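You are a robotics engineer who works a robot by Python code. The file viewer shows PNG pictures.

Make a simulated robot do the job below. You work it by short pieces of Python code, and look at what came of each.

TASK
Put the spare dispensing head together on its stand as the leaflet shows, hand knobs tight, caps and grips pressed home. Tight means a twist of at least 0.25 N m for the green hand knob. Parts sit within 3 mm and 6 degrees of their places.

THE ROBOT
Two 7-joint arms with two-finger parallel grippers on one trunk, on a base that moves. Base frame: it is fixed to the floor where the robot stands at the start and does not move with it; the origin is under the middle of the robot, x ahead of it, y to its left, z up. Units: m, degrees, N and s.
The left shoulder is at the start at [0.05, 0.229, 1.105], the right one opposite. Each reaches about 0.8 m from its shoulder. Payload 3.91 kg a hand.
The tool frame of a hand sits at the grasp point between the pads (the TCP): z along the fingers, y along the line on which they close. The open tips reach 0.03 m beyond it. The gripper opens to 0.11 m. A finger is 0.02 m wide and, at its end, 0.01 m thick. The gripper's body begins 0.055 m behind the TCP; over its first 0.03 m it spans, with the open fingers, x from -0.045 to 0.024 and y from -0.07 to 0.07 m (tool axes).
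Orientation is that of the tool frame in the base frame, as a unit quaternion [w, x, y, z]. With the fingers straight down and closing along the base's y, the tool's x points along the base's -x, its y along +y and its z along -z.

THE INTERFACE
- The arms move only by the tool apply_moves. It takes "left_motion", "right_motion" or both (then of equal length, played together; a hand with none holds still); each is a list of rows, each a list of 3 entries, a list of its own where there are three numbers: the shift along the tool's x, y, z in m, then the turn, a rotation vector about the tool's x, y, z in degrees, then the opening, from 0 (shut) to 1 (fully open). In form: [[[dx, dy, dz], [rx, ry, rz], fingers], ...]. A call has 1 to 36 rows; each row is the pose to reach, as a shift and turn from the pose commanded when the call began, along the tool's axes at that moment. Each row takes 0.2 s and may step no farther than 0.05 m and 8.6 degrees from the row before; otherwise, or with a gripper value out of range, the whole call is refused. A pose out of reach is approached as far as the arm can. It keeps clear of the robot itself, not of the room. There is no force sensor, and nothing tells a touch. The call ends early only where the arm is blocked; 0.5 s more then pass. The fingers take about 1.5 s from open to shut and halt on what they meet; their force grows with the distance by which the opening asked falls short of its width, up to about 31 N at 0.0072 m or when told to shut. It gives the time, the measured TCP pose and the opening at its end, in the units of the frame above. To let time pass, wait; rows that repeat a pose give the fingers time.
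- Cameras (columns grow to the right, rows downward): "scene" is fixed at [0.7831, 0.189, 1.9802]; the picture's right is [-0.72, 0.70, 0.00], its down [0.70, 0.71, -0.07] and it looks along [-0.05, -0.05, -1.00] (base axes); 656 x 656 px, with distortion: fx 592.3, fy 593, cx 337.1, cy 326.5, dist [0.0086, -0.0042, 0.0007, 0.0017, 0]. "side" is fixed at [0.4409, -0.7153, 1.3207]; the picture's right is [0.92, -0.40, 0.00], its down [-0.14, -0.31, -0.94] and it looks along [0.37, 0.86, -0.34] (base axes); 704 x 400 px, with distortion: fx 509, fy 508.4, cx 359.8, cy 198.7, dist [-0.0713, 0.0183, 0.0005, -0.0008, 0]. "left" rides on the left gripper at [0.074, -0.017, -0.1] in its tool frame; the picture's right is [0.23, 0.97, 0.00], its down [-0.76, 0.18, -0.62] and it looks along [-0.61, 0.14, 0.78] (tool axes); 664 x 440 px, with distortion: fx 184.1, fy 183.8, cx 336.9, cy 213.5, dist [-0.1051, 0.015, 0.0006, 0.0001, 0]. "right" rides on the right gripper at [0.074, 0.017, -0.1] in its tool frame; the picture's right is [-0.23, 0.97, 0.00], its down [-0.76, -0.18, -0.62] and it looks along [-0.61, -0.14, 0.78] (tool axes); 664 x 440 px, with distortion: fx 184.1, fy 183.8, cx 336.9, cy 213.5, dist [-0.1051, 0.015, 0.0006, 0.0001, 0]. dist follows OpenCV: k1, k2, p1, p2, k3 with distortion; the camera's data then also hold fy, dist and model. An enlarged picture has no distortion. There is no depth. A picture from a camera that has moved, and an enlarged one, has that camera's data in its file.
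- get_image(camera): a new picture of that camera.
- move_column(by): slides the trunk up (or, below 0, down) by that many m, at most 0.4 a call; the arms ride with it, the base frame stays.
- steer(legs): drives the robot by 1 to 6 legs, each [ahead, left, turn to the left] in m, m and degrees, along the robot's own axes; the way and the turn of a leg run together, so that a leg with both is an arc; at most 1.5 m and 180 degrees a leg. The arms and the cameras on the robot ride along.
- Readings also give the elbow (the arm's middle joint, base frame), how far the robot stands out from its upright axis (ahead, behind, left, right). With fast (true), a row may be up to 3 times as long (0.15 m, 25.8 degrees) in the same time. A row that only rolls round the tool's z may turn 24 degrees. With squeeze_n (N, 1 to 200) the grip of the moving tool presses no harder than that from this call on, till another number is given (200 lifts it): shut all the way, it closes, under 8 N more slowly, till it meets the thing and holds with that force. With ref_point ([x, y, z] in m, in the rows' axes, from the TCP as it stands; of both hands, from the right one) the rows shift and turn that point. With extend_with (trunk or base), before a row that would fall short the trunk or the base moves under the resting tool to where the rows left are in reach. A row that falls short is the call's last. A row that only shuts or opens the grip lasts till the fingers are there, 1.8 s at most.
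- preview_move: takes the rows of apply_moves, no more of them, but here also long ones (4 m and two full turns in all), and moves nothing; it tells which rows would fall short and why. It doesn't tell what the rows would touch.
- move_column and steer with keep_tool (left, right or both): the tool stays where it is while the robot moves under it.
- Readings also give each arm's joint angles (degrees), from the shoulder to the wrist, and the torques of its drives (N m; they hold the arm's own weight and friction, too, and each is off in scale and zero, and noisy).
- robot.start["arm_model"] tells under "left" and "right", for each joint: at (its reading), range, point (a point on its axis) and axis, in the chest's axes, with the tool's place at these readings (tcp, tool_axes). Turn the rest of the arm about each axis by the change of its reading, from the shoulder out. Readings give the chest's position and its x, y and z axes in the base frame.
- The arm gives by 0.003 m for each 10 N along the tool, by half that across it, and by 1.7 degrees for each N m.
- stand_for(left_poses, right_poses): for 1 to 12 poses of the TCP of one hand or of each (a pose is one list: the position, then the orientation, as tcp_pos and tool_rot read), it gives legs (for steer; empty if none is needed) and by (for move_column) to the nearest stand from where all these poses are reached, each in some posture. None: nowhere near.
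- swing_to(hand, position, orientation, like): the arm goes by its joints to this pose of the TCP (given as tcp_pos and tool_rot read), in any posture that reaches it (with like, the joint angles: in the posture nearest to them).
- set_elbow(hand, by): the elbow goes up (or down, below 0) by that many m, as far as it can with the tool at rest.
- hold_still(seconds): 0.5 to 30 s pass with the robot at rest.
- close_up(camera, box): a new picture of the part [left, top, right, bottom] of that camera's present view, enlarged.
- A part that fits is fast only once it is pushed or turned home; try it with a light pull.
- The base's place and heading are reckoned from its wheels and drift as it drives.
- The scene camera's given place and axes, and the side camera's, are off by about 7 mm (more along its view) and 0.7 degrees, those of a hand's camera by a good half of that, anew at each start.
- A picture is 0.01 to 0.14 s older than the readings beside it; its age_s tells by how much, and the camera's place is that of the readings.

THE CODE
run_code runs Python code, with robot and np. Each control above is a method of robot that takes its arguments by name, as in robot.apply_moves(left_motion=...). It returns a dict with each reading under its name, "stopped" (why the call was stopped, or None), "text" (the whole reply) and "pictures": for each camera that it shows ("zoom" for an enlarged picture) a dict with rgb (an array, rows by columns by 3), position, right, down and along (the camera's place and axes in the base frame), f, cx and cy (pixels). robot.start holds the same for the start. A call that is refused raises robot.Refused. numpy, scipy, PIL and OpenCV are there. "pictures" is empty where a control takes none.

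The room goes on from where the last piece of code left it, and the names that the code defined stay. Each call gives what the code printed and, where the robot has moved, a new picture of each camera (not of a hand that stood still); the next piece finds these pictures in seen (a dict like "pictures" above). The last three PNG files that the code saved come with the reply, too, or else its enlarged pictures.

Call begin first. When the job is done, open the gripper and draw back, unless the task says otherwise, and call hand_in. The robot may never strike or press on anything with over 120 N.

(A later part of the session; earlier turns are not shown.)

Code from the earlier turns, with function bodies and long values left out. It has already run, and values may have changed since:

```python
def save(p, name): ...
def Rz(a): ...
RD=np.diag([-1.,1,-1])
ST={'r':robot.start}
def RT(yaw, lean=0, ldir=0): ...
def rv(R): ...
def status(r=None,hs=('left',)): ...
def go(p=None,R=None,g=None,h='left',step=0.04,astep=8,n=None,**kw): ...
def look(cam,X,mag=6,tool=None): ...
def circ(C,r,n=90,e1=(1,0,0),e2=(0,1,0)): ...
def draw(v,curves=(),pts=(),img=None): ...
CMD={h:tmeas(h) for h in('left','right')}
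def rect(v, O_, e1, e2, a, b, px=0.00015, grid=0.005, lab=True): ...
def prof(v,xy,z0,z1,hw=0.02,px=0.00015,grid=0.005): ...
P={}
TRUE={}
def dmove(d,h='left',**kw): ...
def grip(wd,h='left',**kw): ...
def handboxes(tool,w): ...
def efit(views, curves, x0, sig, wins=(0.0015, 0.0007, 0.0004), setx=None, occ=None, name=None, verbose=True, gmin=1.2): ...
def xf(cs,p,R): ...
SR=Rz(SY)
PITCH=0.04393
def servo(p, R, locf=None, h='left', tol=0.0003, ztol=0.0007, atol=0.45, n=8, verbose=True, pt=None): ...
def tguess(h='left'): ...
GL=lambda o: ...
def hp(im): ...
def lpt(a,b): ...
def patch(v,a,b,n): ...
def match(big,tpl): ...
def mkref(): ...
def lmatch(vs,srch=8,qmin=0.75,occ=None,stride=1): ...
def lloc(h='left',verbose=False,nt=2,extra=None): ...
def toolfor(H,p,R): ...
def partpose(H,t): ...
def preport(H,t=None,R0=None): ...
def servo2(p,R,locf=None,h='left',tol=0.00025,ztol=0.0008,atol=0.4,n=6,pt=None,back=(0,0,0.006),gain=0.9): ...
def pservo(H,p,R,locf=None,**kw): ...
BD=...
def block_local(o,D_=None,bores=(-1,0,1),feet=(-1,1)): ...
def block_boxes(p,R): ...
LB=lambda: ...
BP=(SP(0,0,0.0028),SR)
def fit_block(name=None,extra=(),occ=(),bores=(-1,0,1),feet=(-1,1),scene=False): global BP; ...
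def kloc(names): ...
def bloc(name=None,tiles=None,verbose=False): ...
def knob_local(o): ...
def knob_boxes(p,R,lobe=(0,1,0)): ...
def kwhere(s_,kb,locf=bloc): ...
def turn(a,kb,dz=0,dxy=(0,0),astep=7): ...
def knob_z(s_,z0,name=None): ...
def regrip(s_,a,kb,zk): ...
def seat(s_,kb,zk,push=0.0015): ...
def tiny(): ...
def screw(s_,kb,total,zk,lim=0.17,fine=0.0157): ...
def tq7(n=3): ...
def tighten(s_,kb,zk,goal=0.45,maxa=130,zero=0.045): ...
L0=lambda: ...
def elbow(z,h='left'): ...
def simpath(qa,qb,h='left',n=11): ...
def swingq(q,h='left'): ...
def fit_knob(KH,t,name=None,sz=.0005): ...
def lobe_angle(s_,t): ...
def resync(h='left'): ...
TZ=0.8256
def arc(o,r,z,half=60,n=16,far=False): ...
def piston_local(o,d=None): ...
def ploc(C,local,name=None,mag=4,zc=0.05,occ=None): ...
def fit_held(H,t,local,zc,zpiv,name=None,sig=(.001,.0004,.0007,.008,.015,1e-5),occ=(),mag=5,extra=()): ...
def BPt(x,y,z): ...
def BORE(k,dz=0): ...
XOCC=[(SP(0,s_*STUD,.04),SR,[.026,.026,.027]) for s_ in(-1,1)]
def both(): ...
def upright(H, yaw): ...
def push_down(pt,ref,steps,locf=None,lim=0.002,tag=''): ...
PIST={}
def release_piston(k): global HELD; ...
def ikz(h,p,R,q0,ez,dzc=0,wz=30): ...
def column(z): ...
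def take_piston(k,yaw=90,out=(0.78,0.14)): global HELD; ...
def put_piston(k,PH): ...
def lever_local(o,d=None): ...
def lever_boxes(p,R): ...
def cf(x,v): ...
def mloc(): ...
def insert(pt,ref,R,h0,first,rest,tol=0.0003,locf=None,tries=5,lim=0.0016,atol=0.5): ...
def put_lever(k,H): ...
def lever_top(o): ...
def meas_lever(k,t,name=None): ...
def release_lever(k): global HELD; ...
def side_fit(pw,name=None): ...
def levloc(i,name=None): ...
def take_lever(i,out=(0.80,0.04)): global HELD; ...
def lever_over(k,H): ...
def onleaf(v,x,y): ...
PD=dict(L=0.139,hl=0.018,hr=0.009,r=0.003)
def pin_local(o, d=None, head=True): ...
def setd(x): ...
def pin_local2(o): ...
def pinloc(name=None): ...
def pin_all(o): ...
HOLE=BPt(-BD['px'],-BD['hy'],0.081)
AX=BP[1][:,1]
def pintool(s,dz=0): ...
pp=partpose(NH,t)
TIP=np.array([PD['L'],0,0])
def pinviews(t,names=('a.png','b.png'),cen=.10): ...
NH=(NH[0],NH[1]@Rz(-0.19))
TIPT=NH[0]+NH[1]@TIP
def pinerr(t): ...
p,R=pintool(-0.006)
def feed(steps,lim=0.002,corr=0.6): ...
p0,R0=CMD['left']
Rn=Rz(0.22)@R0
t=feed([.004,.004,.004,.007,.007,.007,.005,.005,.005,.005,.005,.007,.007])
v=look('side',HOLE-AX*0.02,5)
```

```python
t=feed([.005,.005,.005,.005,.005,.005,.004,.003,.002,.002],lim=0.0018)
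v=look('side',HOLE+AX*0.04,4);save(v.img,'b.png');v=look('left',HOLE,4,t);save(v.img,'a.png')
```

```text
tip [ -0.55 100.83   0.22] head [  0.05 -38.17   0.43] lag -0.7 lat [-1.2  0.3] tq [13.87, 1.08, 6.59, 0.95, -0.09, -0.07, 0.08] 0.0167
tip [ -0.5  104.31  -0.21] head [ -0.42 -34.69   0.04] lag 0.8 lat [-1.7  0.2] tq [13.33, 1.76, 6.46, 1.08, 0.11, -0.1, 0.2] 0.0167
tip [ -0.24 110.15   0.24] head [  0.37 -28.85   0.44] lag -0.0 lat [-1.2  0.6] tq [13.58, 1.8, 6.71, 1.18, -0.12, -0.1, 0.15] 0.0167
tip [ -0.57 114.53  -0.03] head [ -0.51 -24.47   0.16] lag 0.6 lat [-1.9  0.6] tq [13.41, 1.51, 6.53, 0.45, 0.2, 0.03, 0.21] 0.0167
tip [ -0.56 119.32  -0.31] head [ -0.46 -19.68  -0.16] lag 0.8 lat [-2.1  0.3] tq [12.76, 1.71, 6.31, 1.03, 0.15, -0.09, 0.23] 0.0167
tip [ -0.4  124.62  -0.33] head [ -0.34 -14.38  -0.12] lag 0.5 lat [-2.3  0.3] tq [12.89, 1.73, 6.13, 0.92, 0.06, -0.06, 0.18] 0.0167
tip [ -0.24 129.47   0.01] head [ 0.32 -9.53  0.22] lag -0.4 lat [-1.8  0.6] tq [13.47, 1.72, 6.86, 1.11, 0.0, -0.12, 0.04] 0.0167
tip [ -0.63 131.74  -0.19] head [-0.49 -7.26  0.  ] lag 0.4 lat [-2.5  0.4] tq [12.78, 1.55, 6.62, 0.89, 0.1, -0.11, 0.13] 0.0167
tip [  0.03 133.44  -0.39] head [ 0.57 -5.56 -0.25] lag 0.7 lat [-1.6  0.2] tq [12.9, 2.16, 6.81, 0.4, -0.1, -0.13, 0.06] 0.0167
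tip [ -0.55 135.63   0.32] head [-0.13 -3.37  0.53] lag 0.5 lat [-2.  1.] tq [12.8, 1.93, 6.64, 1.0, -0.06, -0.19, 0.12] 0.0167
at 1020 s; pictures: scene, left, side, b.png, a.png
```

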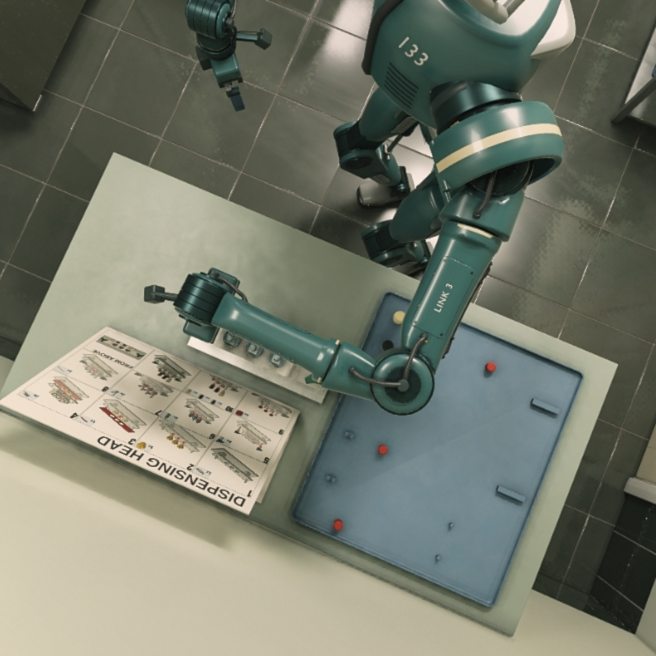

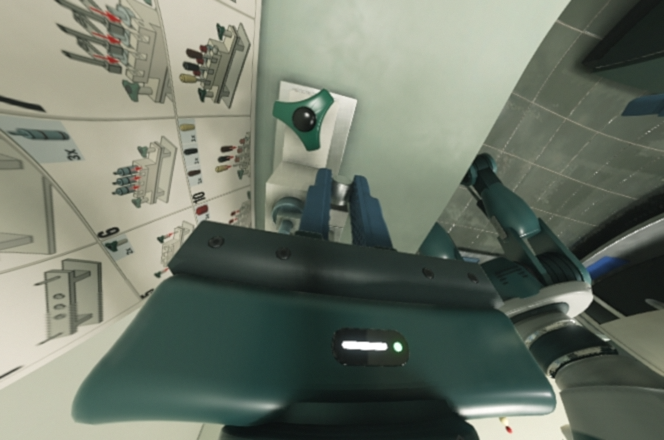

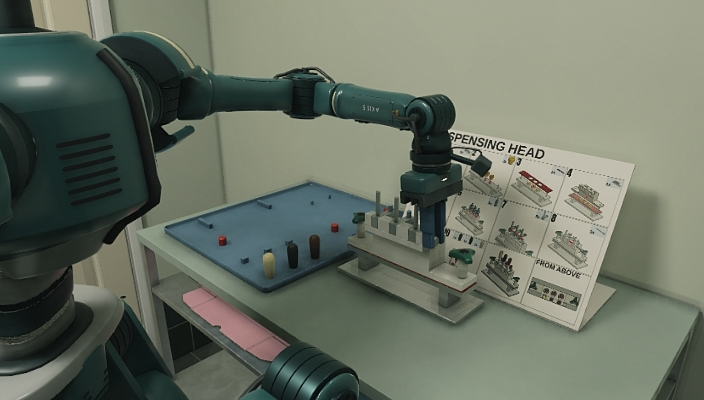

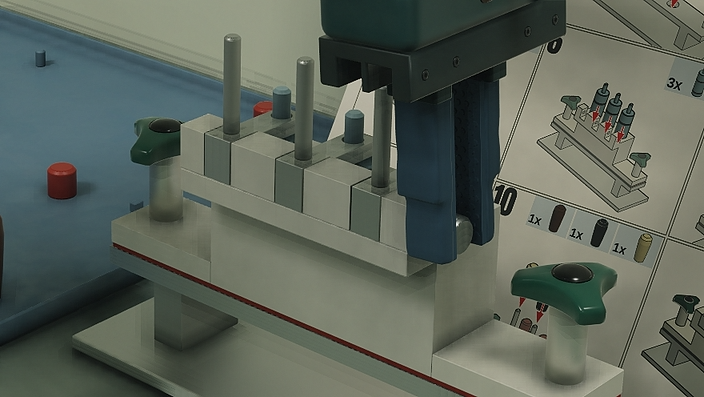

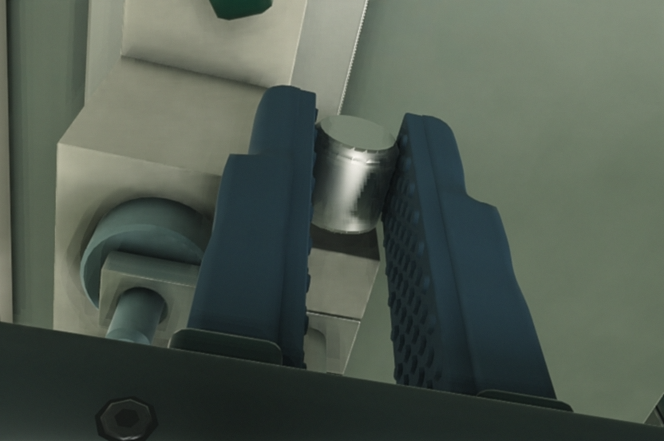

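```python
t=feed([.0015,.001,.001,.001,.001,.001],lim=0.0016,corr=0.3)
v=look('side',HOLE+AX*0.04,4);save(v.img,'b.png');v=look('left',HOLE,4,t);save(v.img,'a.png')
```

```text
tip [ -0.16 137.12  -0.03] head [ 0.42 -1.87  0.13] lag 0.0 lat [-1.4  0.7] tq [12.97, 1.82, 6.75, 0.97, 0.03, -0.26, 0.09] 0.0167
tip [ -0.51 138.05  -0.23] head [ 0.04 -0.95 -0.09] lag 0.1 lat [-1.7  0.5] tq [12.73, 2.08, 6.71, 1.09, -0.07, -0.2, 0.13] 0.0167
tip [ -0.57 139.02  -0.33] head [-0.17  0.02 -0.15] lag 0.1 lat [-1.9  0.4] tq [12.3, 2.02, 6.68, 0.75, -0.03, -0.1, 0.15] 0.0167
tip [ -0.47 139.14  -0.45] head [-0.16  0.14 -0.07] lag 1.0 lat [-1.9  0.5] tq [12.05, 3.31, 6.36, 0.78, -0.13, 0.45, 0.07] 0.0167
tip [ -0.48 139.14  -0.47] head [-0.17  0.14 -0.07] lag 2.0 lat [-1.9  0.5] tq [12.09, 3.91, 5.66, 0.97, 0.03, 0.93, 0.18] 0.0167
resisting
at 1022 s; pictures: scene, left, side, b.png, a.png
```

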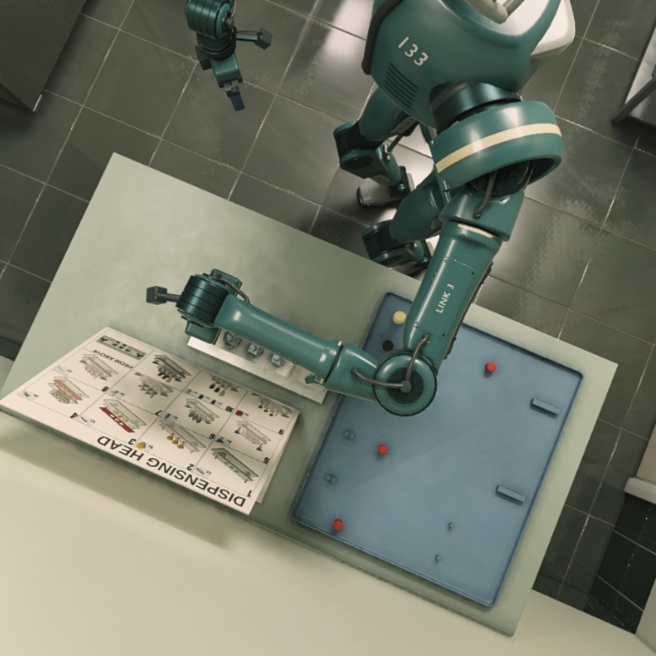

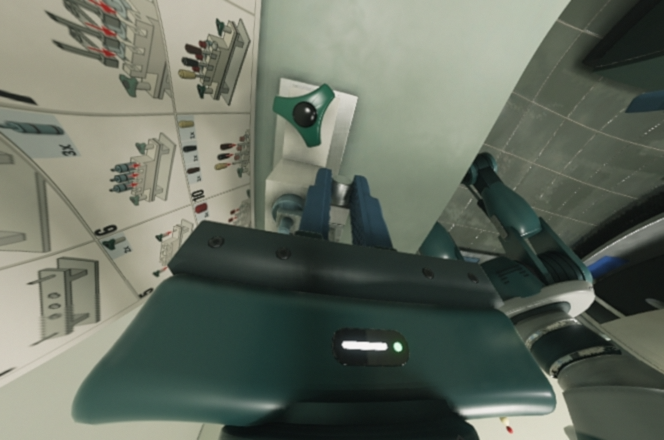

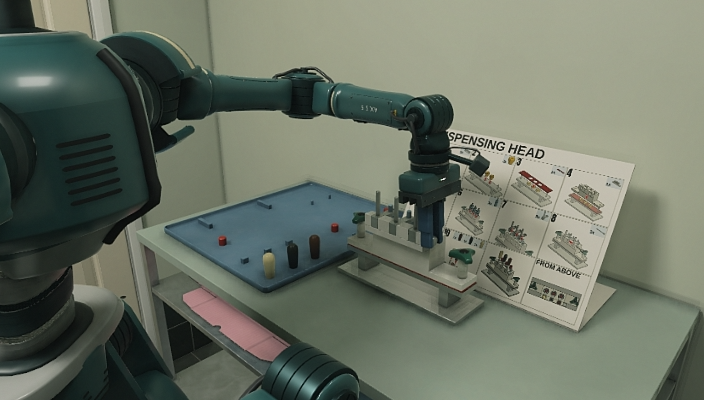

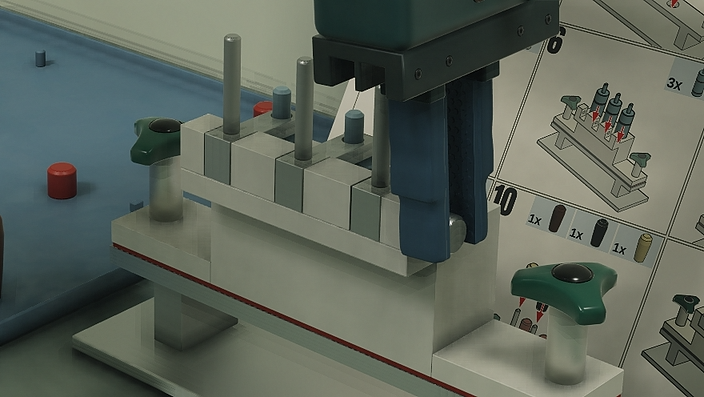

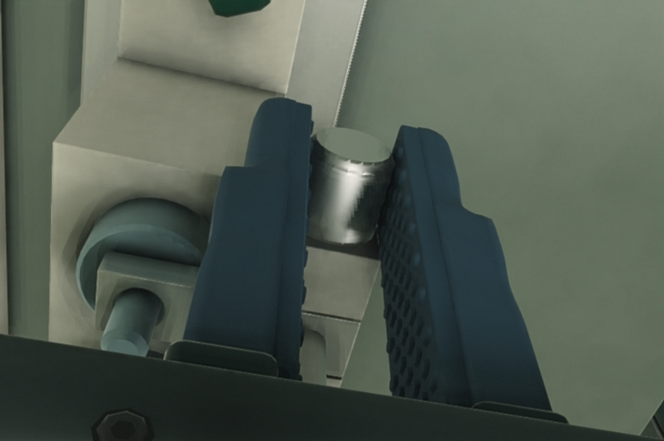

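```python
dmove(-AX*0.0012,check=False);grip(0.026);HELD=[];dmove(-AX*0.004,check=False);dmove([0,-0.004,0.04],step=0.01);dmove([0,0,0.08],step=0.02)
go([0.785,-0.20,1.10],RT(90));t=mloc();status()
v=look('side',HOLE+AX*0.05,4);save(v.img,'a.png')
v=look('left',HOLE+AX*0.07,3,t);save(v.img,'b.png')
go([0.80,-0.05,1.10]);v=look('scene',HOLE+AX*0.06+[.02,0,0],6);save(rect(v,HOLE,-AX,BP[1][:,0],(-0.16,0.04),(-0.02,0.065),0.00016),'c.png')
```

```text
left t 1027.7 p [ 0.781  -0.2003  1.1011] err mm [-4.  -0.3  1.1] deg [-0.13 -0.22 -0.17] w 0.0255 
   q [85.5, 80.3, -69.9, 115.7, -84.0, 104.3, -4.0] tq [7.65, 0.81, 5.69, -0.34, -0.1, 0.03, 0.12] chz 1.2133 elb [0.74 0.09 1.22]
at 1029 s; pictures: scene, left, side, a.png, b.png, c.png
```

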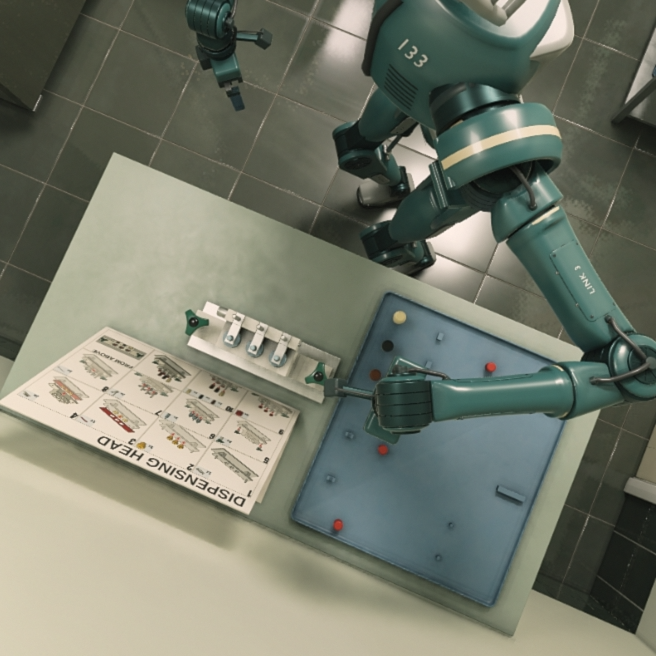

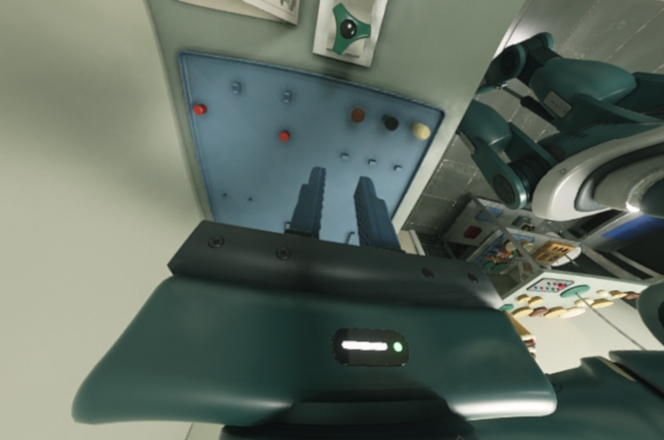

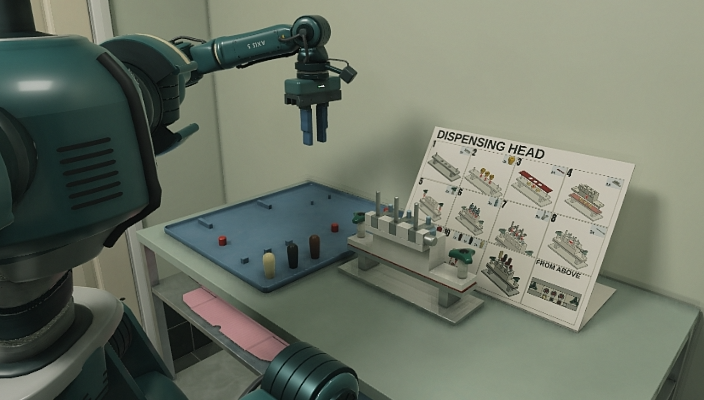

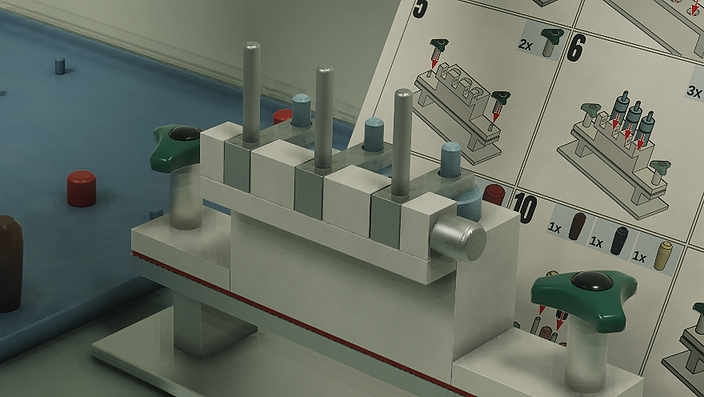

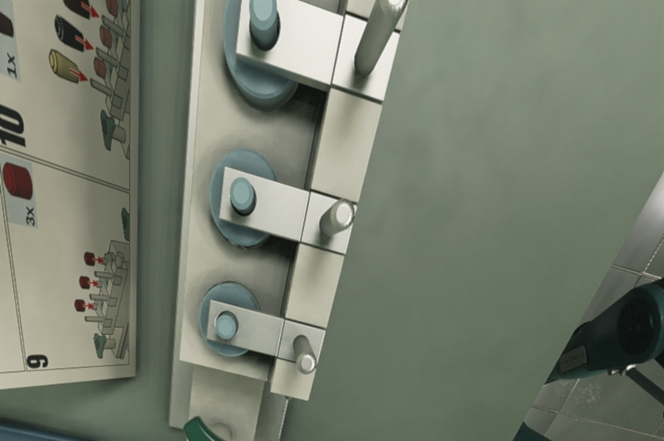

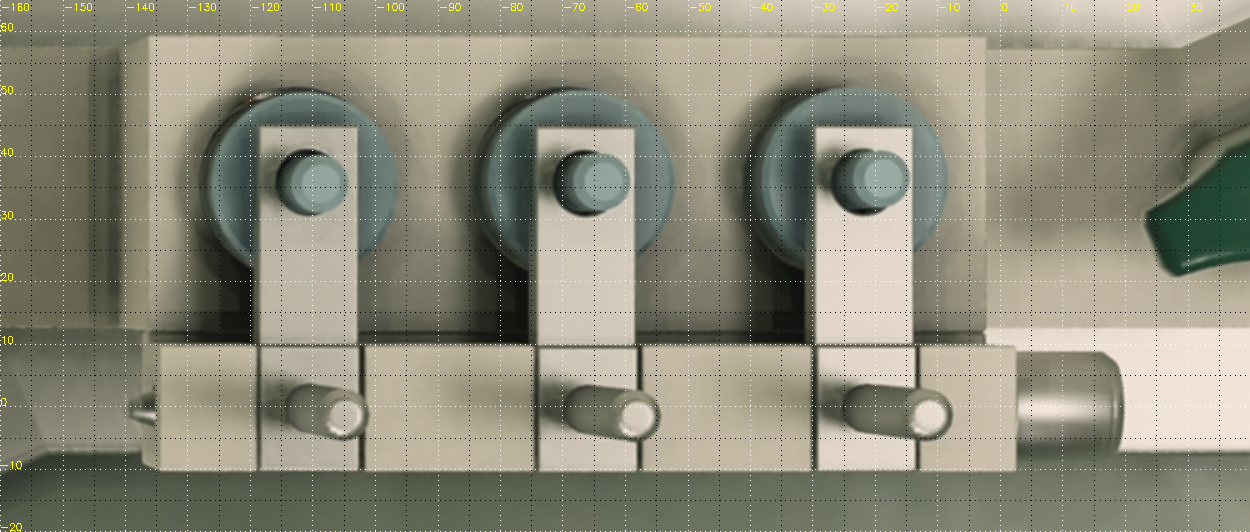

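```python
XOCC.append((HOLE-AX*0.009,SR,[.009,.009,.009]))
print([ (j.get('range')) for j in robot.start['arm_model']['left']['joints']] if isinstance(robot.start['arm_model']['left'],dict) and 'joints' in robot.start['arm_model']['left'] else robot.start['arm_model']['left'])
ims=[]
for n in ['cap0','cap1','cap2']:
    c=P[n];v=look('scene',c);a=rect(v,[c[0],c[1],0.8436],[1,0,0],[0,1,0],(-.018,.018),(-.018,.018),0.0001)
    v=look('side',c);b=prof(v,c,0.818,0.854,0.018,0.0001);ims.append(np.vstack([a[:360,:360],b[:360,:360]]))
save(np.hstack(ims),'a.png')
```

```text
{'at': [-18.09, 131.24, 38.16, 96.47, -49.5, 97.21, -150.45], 'range': [[-66.0, 170.0], [-23.0, 147.0], [-147.0, 147.0], [2.0, 144.0], [-164.0, 164.0], [-115.0, 115.0], [-172.0, 172.0]], 'point': [[0.05, 0.1646, 0.0], [0.05, 0.229, 0.0], [0.069, 0.2989, 0.0583], [0.1313, 0.4539, 0.1982], [0.2202, 0.421, 0.2232], [0.3962, 0.3211, 0.2488], [0.3963, 0.3212, 0.1938]], 'axis': [[0.0, -1.0, 0.0], [0.9506, 0.0, -0.3105], [-0.2047, -0.7519, -0.6267], [0.4038, 0.5184, -0.7538], [-0.8629, 0.4895, -0.1256], [0.4933, 0.8699, 0.0008], [-0.0005, -0.0006, 1.0]], 'slides': [False, False, False, False, False, False, False], 'tcp': [0.3963, 0.3212, 0.0588], 'tool_axes': [[-1.0, 0.0001, -0.0005], [0.0001, 1.0, 0.0006], [0.0005, 0.0006, -1.0]]}
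at 1029 s; pictures: a.png
```

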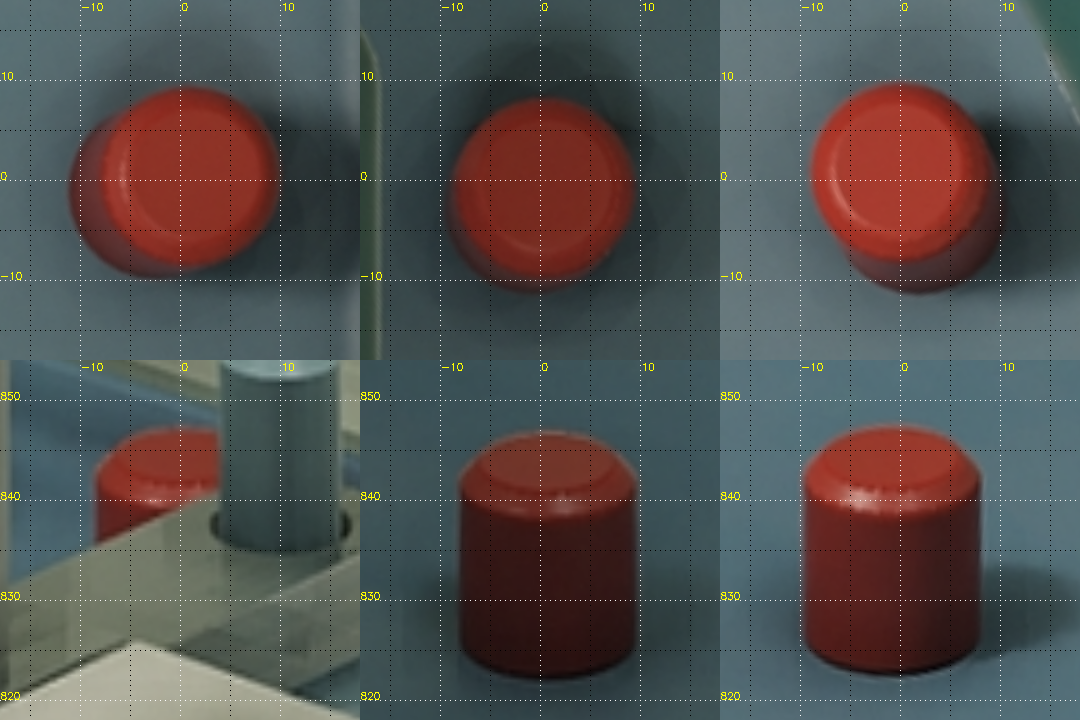

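```python
from scipy.spatial import ConvexHull
def revsil(pr,o,n=72,m=60):
    a=np.linspace(0,2*np.pi,m,endpoint=False)+np.arctan2(o[1],o[0]);X=np.vstack([np.c_[r*np.cos(a),r*np.sin(a),0*a+z] for r,z in pr])
    c=X.mean(0);d=c-o;d/=np.linalg.norm(d);e1=np.cross(d,[0.01,0,1.]);e1/=np.linalg.norm(e1);e2=np.cross(d,e1);Y=X-o;q=np.c_[Y@e1,Y@e2]/(Y@d)[:,None]
    h=ConvexHull(q).vertices;h=np.roll(h,-np.argmax(q[h,0]+0.3*q[h,1]));h=np.r_[h,h[0]];s=np.r_[0,np.cumsum(np.linalg.norm(np.diff(q[h],axis=0),axis=1))]
    ss=(np.arange(n)+.5)/n*s[-1];return [np.c_[[np.interp(ss,s,X[h,k]) for k in range(3)]].T]
CD=dict(r=0.0089,h=0.018,rt=0.0069,c=0.0022)
def cap_prof(d=None):
    d=d or CD;return [(d['r']-.0002,0),(d['r'],.0004),(d['r'],d['h']-d['c']),(d['rt'],d['h'])]
def cap_local(o): return revsil(cap_prof(),o)
CAP={}
for n in ['cap1','cap2','cap0']:
    c=np.r_[P[n][:2],TZ];vs=[look('scene',c)]+([look('side',c)] if n!='cap0' else []);L={id(v):cap_local(v.pose()[0]-c) for v in vs}
    x=efit(vs,lambda x,v:[l*[1+x[3]/.0089,1+x[3]/.0089,1+x[4]/.018]+c+x[:3] for l in L[id(v)]],np.zeros(5),[.002,.002,.0005 if n!='cap0' else 1e-5,.0005,.0005 if n!='cap0' else 1e-5],name={'cap1':'a.png','cap2':'b.png','cap0':'c.png'}[n]);CAP[n]=c+x[:3]
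print(CAP)
```

```text
efit n 144 inl 0.91 x [ 0.54 -0.58  0.25  0.02 -0.2 ] sd [0.02 0.02 0.03 0.01 0.05]
efit n 144 inl 0.95 x [-0.16  1.23  0.25 -0.   -0.04] sd [0.02 0.02 0.03 0.01 0.05]
efit n 72 inl 0.92 x [1.53 0.6  0.   0.05 0.  ] sd [0.02 0.02 0.01 0.01 0.01]
{'cap1': array([0.8938, 0.002 , 0.8259]), 'cap2': array([0.664 , 0.1295, 0.8258]), 'cap0': array([ 1.0575, -0.019 ,  0.8256])}
at 1029 s; pictures: a.png, b.png, c.png
```

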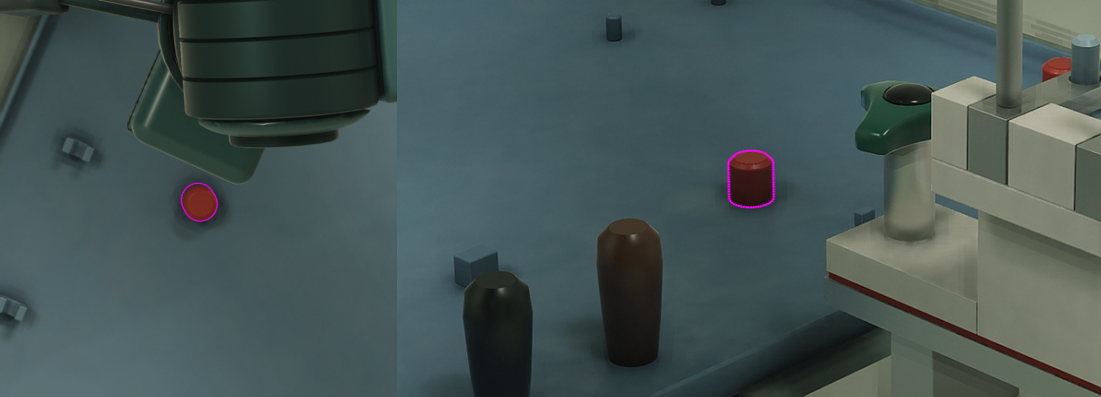

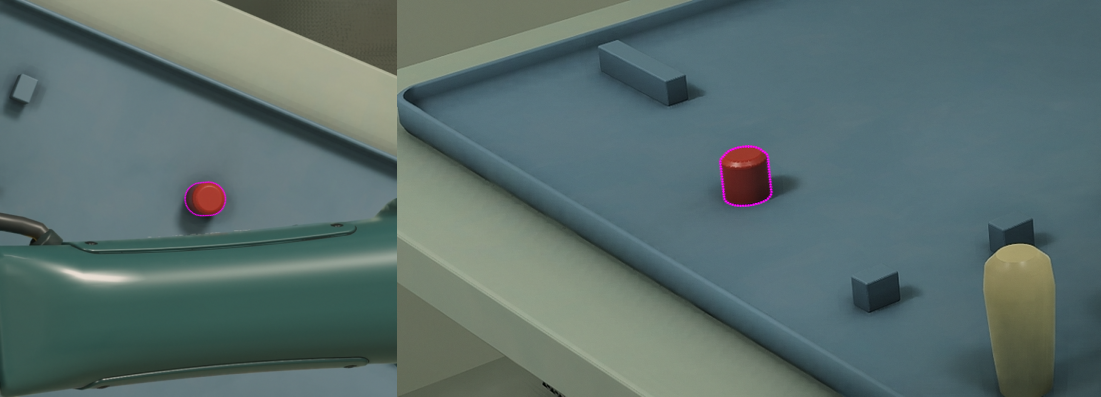

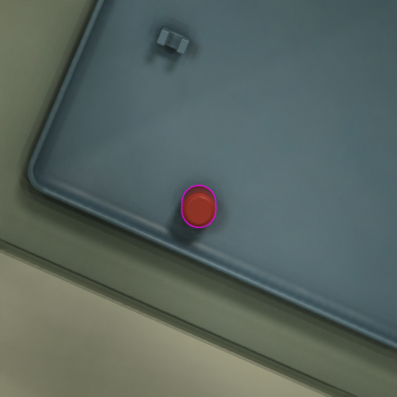

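```python
def take(C,R,tipz,local,zc,openw,wr,above=0.06,name=None):
    G=C+[0,0,tipz]-R@[0,0,0.03];L=lambda nm=None:ploc(C,local,nm,mag=5,zc=zc)
    go(G+[0,0,above],R,g=openw/.11,step=0.02);status();t=L();print(ST['efit']);CMD['left']=(t[0].copy(),CMD['left'][1]);assert ST['efit']['inl']>0.5
    h1=above*0.6;go(G+[0,0,h1],R,check=False,step=0.01);servo(G+[0,0,h1],R,L,tol=0.0008,ztol=.0015,n=3)
    dmove([0,0,-h1+0.001],step=0.008);tg=servo2(G,R,L,tol=0.0005,ztol=0.0008,n=5,back=(0,0,.004));tg=L(name);print(ST['efit']);assert ST['efit']['inl']>0.5
    w=grip(0,squeeze_n=7);w=grip(0,squeeze_n=200);print('w',w);assert wr[0]<w<wr[1]
    H=(tg[1].T@(C-tg[0]),tg[1].T@Rz(rv(R@RD.T)[2]-90));H=(H[0]*[1,0,1]+[0,0.00015,0],H[1]);print(H[0],rv(H[1]))
    dmove([0,0,0.015],step=0.005);dmove([0,0,0.06],step=0.02)
    return H
go([0.88,0.0,1.0],RT(90))
CH=take(CAP['cap1'],RT(90),0.005,cap_local,0.009,0.030,(0.015,0.019),name='a.png');HELD=[([0,0,.026],[.009,.009,.009])]
v=look('left',partpose(CH,tguess())[0],5,tguess());pp=partpose(CH,tguess());save(draw(v,xf(cap_local((v.pose()[0]-pp[0])@pp[1]),*pp)),'b.png')
```

```text
left t 1031.7 p [0.8916 0.0017 0.9219] err mm [-2.2 -0.3  1. ] deg [ 0.29  0.19 -0.07] w 0.0298 
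   q [71.0, 101.7, -91.9, 94.9, -87.9, 69.5, -47.2] tq [4.01, 4.89, 6.31, 0.03, -0.13, -0.07, 0.16] chz 1.2036 elb [0.67 0.18 1.22]
{'n': 72, 'inl': 0.9583333333333334, 'sd': array([0.0001, 0.0002, 0.0002, 0.0013, 0.0012, 0.0013])}
 servo 0.83 0.37 -> left [ 0.19  0.32 -0.55] [-0.27 -0.02  0.07]
 servo 0.87/0.26 1.00/0.25 0.54/0.26 0.55/0.26 0.59/0.26 0.45/0.26 -> left [-0.45  0.05  0.  ] [-0.25 -0.04 -0.09]
{'n': 72, 'inl': 0.9583333333333334, 'sd': array([0.    , 0.0001, 0.0002, 0.0013, 0.0012, 0.0013])}
w 0.0168
[0.0001 0.0001 0.035 ] [ 127.2761 -127.0806   -0.3197]
at 1045 s; pictures: scene, left, side, a.png, b.png
```

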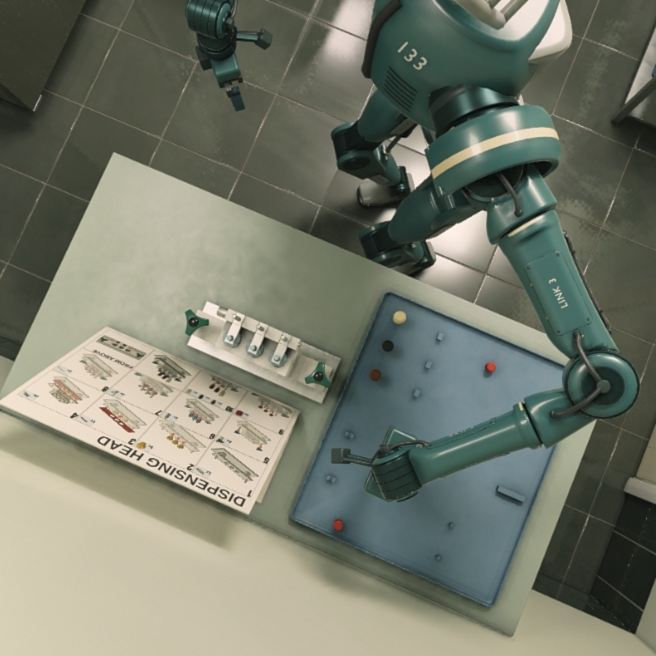

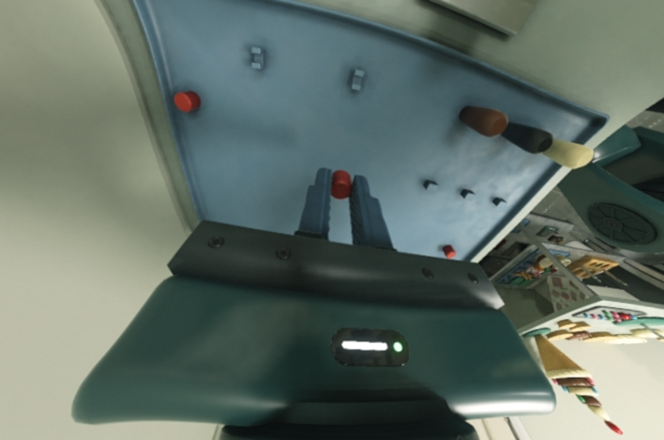

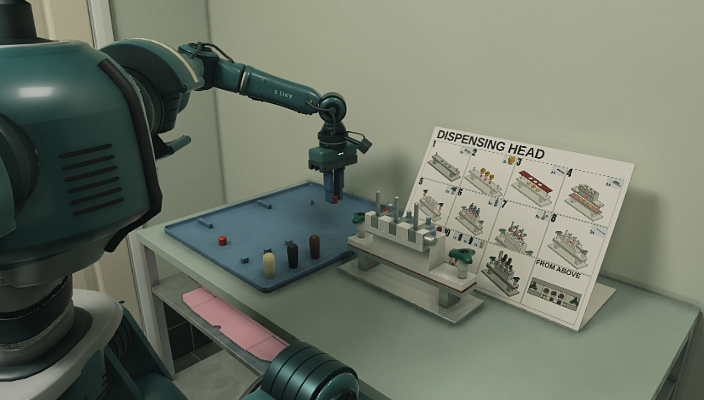

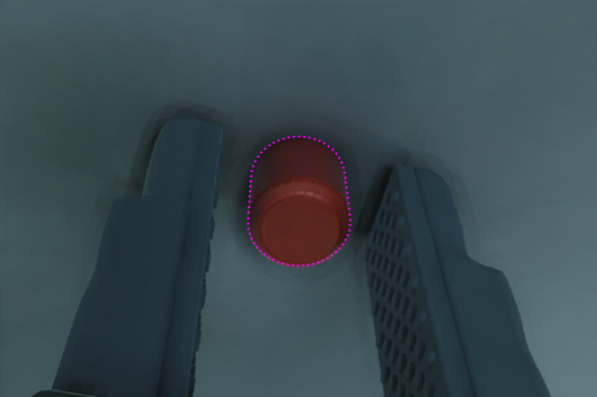

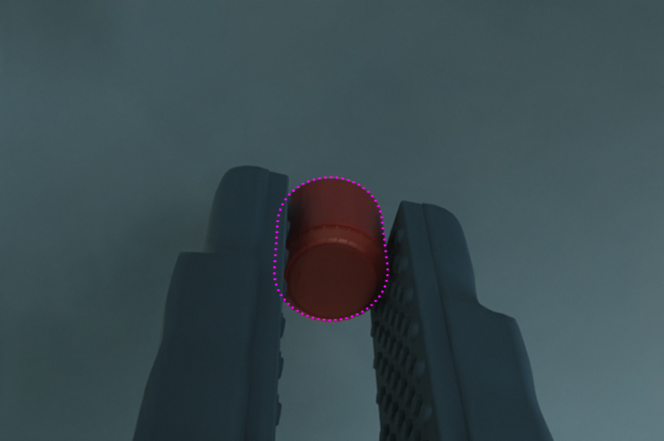

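```python
STEM={k:np.r_[PIST[k][:2],0.9818] for k in (1,0,-1)};print(STEM,[BORE(k,0) for k in (1,0,-1)])
def stem_local(o):
    s=revsil([(0.00447,-0.012),(0.00447,-0.0013),(0.0032,0)],o,48)[0];keep=s[:,2]>-0.0112
    i=np.where(~keep)[0];s=np.roll(s,-(i[np.argmax(np.diff(np.r_[i,i[0]+48]))]+1),0)[:keep.sum()]
    return [s]
def over(H,X,dz,R0=None):
    R=toolfor(H,X,SR)[1];p=toolfor(H,np.r_[X[:2],1.05],SR)[0]
    go(p,R);t=lloc();CMD['left']=(t[0].copy(),CMD['left'][1]);go(p,R);servo(p,R,lloc,tol=.001,ztol=.002,n=2)
    dmove([0,0,X[2]+dz-1.05],step=0.01);status();return mloc()
def fit_stem(k,t,name=None):
    C=STEM[k];vs=[look('left',C,6,t),look('side',C)];L={id(v):stem_local(v.pose()[0]-C) for v in vs};w=ST['r']['left_gripper_width']
    B=handboxes(t,w)+[(t[0]+t[1]@np.array(c),t[1],hf) for c,hf in HELD]+[(BPt(-BD['px'],j*PITCH,BD['ht']+.046),SR,[.0045,.0045,.025]) for j in(1,0,-1)]
    x=efit(vs,lambda x,v:[l+C+x for l in L[id(v)]],np.zeros(3),[.0007,.0007,.0003],wins=(.001,.0005,.0004),occ=lambda x,v:B,name=name);return C+x
RODB=[(BPt(-BD['px'],j*PITCH,BD['ht']+.046),SR,[.0045,.0045,.025]) for j in(1,0,-1)]
go([0.86,-0.02,1.09]);go([0.817,-0.10,1.09]);elbow(1.22)
t=over(CH,STEM[1],0.014);S=fit_stem(1,t,'a.png');print(S)
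CH2=fit_held(CH,t,cap_local,0.009,0.011,'b.png',sig=(.0007,.0004,.0007,.005,.02,1e-5),occ=RODB);print(np.round(rv(SR.T@partpose(CH2,t)[1]),2))
```

```text
{1: array([ 0.8153, -0.2421,  0.9818]), 0: array([ 0.8162, -0.2863,  0.9818]), -1: array([ 0.8171, -0.3303,  0.9818])} [array([ 0.8157, -0.2418,  0.9479]), array([ 0.8163, -0.2858,  0.9479]), array([ 0.8168, -0.3297,  0.9478])]
 servo 0.79 -> left [0.13 0.78 0.55] [-0.04 -0.11 -0.15]
left t 1052.0 p [ 0.8134 -0.2437  1.0294] err mm [-2.  -1.5 -1.4] deg [0.1  0.05 0.14] w 0.0168 
   q [73.5, 71.5, -66.9, 105.2, -93.0, 98.7, -6.5] tq [10.04, 3.21, 6.34, 0.6, -0.02, -0.07, 0.1] chz 1.2023 elb [0.76 0.04 1.18]
efit n 25 inl 0.80 x [-0.03 -0.12  0.24] sd [0.06 0.06 0.05]
[ 0.8152 -0.2423  0.982 ]
efit n 51 inl 0.86 x [  0.26   0.02  -0.2   -0.92 -23.32   0.  ] sd [0.06 0.07 0.06 4.5  8.36 0.01]
[1.34 0.16 0.16]
at 1052 s; pictures: scene, left, side, a.png, b.png
```

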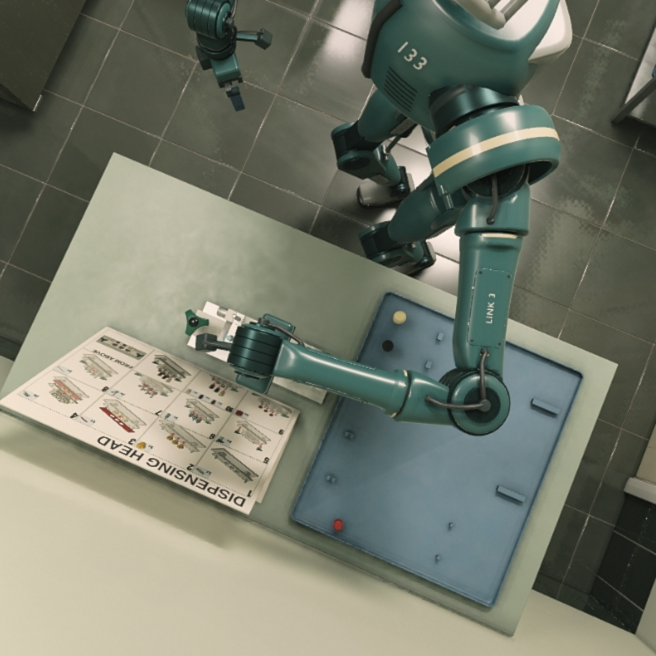

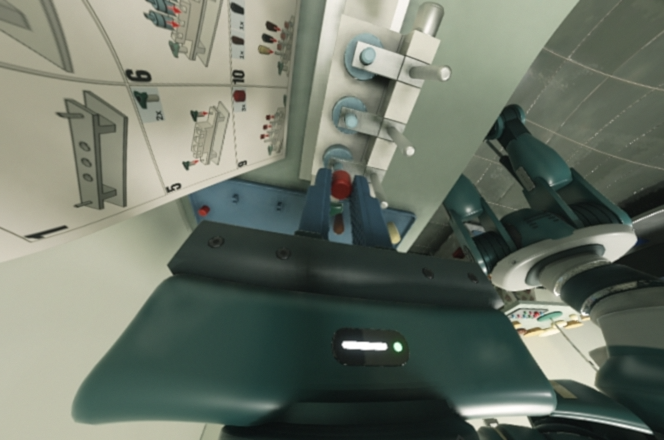

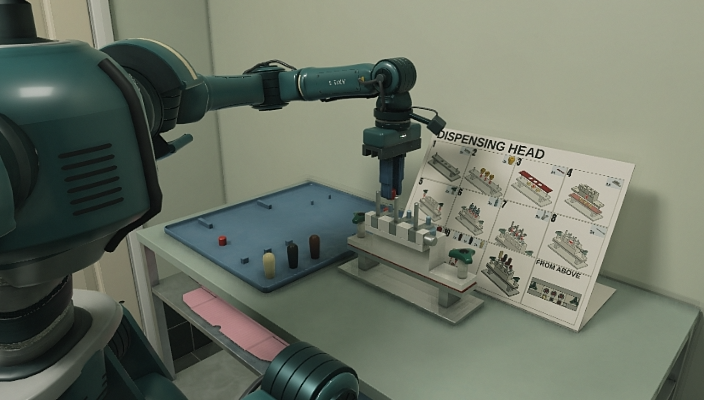

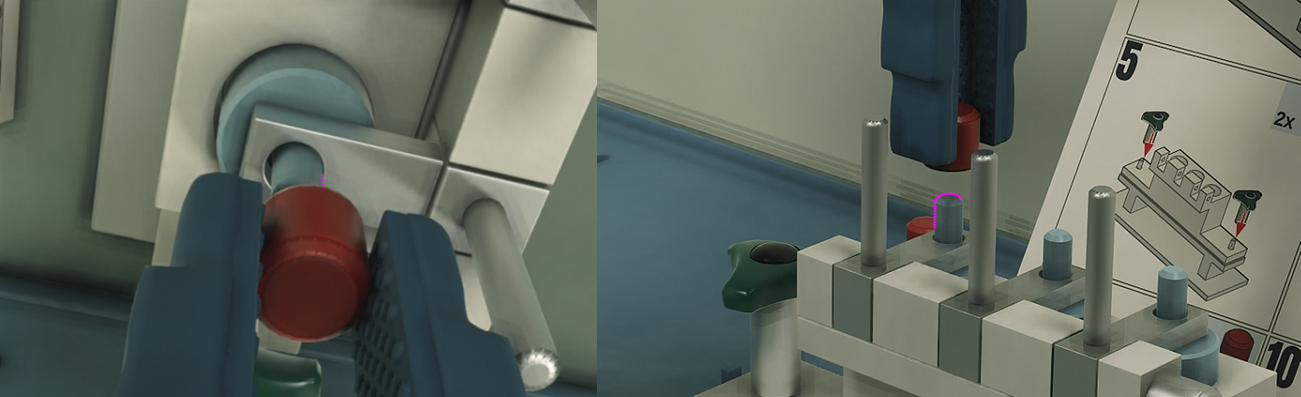

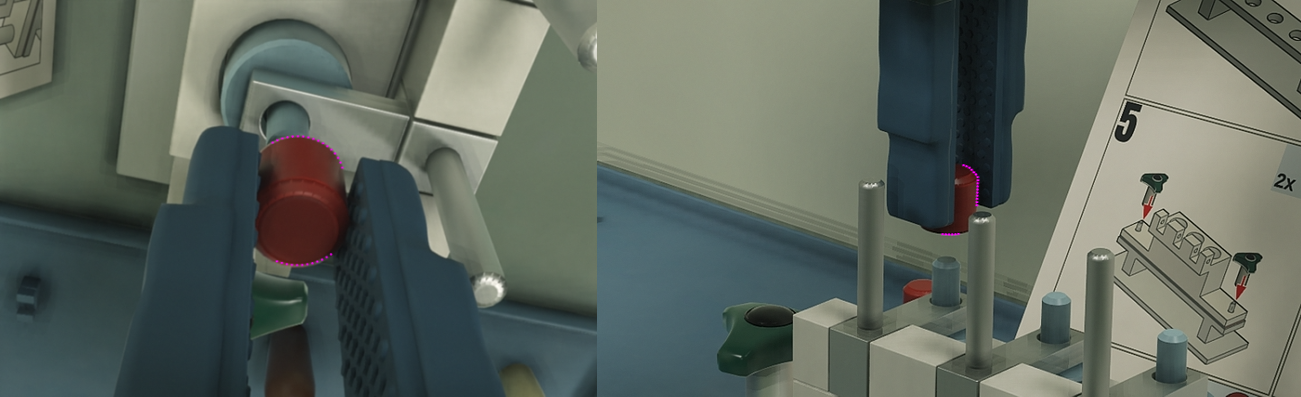

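```python
CH=((CH[0]+CH2[0])/2,CH[1]);R=toolfor(CH,S,SR)[1];STEM[1]=S
go(*toolfor(CH,S+[0,0,0.004],SR),step=0.005)
servo(S+[0,0,0.002],R,mloc,pt=CH[0],tol=0.0003,atol=0.5,n=8)
e,lag=push_down(CH[0],S,[.002,.002,.002,.002,.002,.0015,.001,.001,.001,.001],mloc,lim=0.002)
v=look('side',S);save(v.img,'a.png');v=look('left',S,5,TRUE['left']);save(v.img,'b.png')
```

```text
servo 2.27 1.00 0.56 0.73 0.57 0.78 0.56 0.91 0.63 -> left [0.02 0.63 0.05] [ 0.02 -0.13 -0.18]
  at [-0.03 -0.64  1.95] lag 0.0 tq [9.78, 2.53, 6.22, 0.68, -0.08, 0.0] w 0.0168
  at [-0.14 -0.65 -0.27] lag -0.2 tq [9.59, 2.94, 6.26, 0.57, -0.08, -0.08] w 0.0168
  at [-0.16 -0.57 -2.37] lag -0.3 tq [9.78, 3.31, 6.33, 0.5, -0.07, -0.12] w 0.0168
  at [-0.71 -0.47 -4.37] lag -0.3 tq [9.13, 2.64, 6.26, 0.84, 0.19, -0.26] w 0.0168
  at [-0.67 -0.49 -6.48] lag -0.4 tq [9.46, 3.16, 6.17, 0.6, 0.11, -0.22] w 0.0168
  at [-0.62 -0.5  -7.94] lag 0.1 tq [9.42, 3.11, 6.1, 0.79, -0.05, -0.18] w 0.0168
  at [ -0.49  -0.47 -10.09] lag -0.5 tq [9.5, 3.06, 6.33, 0.34, -0.04, -0.2] w 0.0168
  at [ -0.48  -0.44 -11.04] lag -0.5 tq [9.22, 3.03, 6.07, 0.47, -0.08, -0.16] w 0.0168
  at [ -0.45  -0.43 -11.17] lag 0.4 tq [9.83, 3.11, 6.47, 0.51, -0.03, -0.08] w 0.0168
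  at [ -0.38  -0.43 -12.52] lag 0.0 tq [9.2, 3.12, 6.21, 0.62, -0.09, -0.15] w 0.0168
  at [ -0.37  -0.36 -13.64] lag -0.1 tq [9.61, 3.2, 6.51, 0.43, -0.08, -0.18] w 0.0168
at 1061 s; pictures: scene, left, side, a.png, b.png
```

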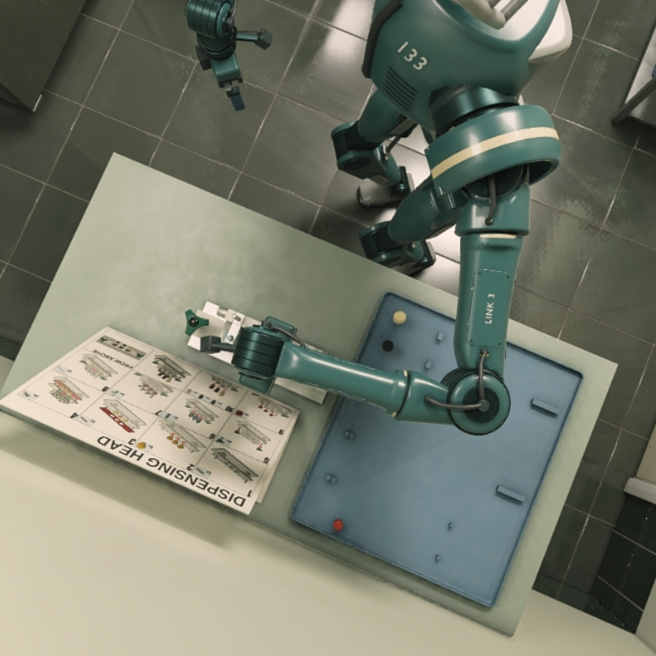

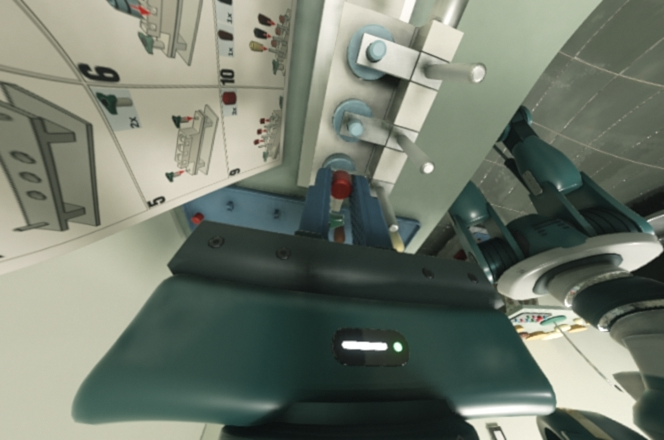

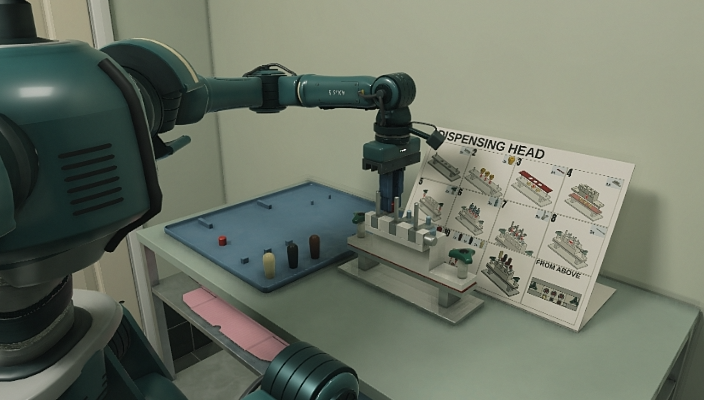

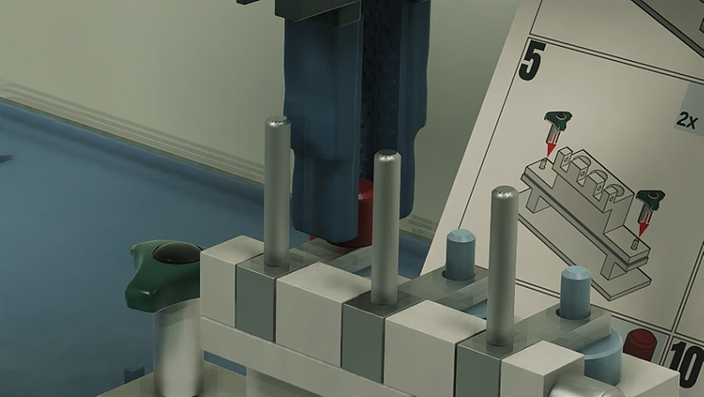

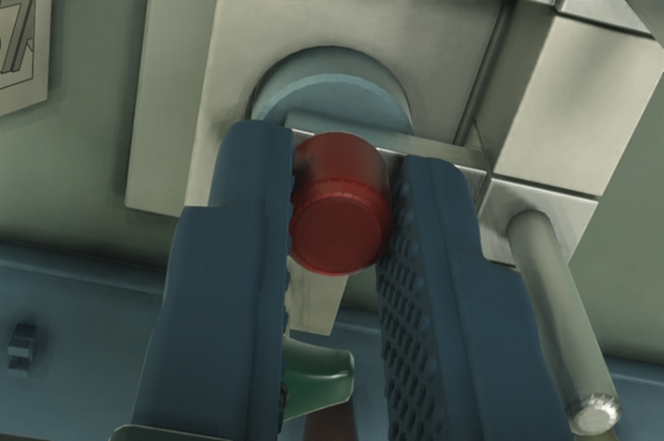

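```python
def capshot(S,name,cam='side'):
    v=look('side',S);return prof(v,S,S[2]-0.032,S[2]+0.014,0.022,0.00012)
i0=capshot(S,None)
e,lag=push_down(CH[0],S,[.001,.001,.001,.001,.001,.001,.001,.001],mloc,lim=0.0075)
i1=capshot(S,None);save(np.hstack([i0,i1]),'a.png');t=TRUE['left'];pp=partpose(CH,t);v=look('left',S,5,t);save(draw(v,xf(cap_local((v.pose()[0]-pp[0])@pp[1]),*pp)),'b.png')
```

```text
at [ -0.38  -0.36 -13.65] lag 0.0 tq [9.61, 3.2, 6.51, 0.43, -0.08, -0.18] w 0.0168
  at [ -0.26  -0.43 -14.16] lag 0.5 tq [8.91, 3.42, 5.88, 0.5, -0.03, -0.08] w 0.0168
  at [ -0.19  -0.18 -14.07] lag 1.6 tq [8.41, 2.15, 4.65, 1.07, 0.13, -0.11] w 0.0168
  at [ -0.14  -0.3  -14.05] lag 2.6 tq [6.8, 2.83, 4.41, 0.37, 0.14, -0.34] w 0.0168
  at [ -0.11  -0.21 -14.07] lag 3.6 tq [7.71, 2.99, 4.31, 0.48, 0.1, -0.23] w 0.0168
  at [ -0.29  -0.26 -14.1 ] lag 4.6 tq [6.55, 1.76, 3.65, 0.81, 0.17, -0.28] w 0.0168
  at [ -0.23  -0.32 -14.07] lag 5.6 tq [5.5, 2.3, 3.44, 0.16, 0.08, -0.43] w 0.0168
  at [ -0.12  -0.33 -14.11] lag 6.5 tq [4.99, 1.99, 2.45, 0.18, -0.1, -0.48] w 0.0168
  at [ -0.06  -0.36 -14.12] lag 7.5 tq [4.27, 1.96, 1.76, -0.07, -0.14, -0.49] w 0.0168
 resisting
at 1065 s; pictures: scene, side, a.png, b.png
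```

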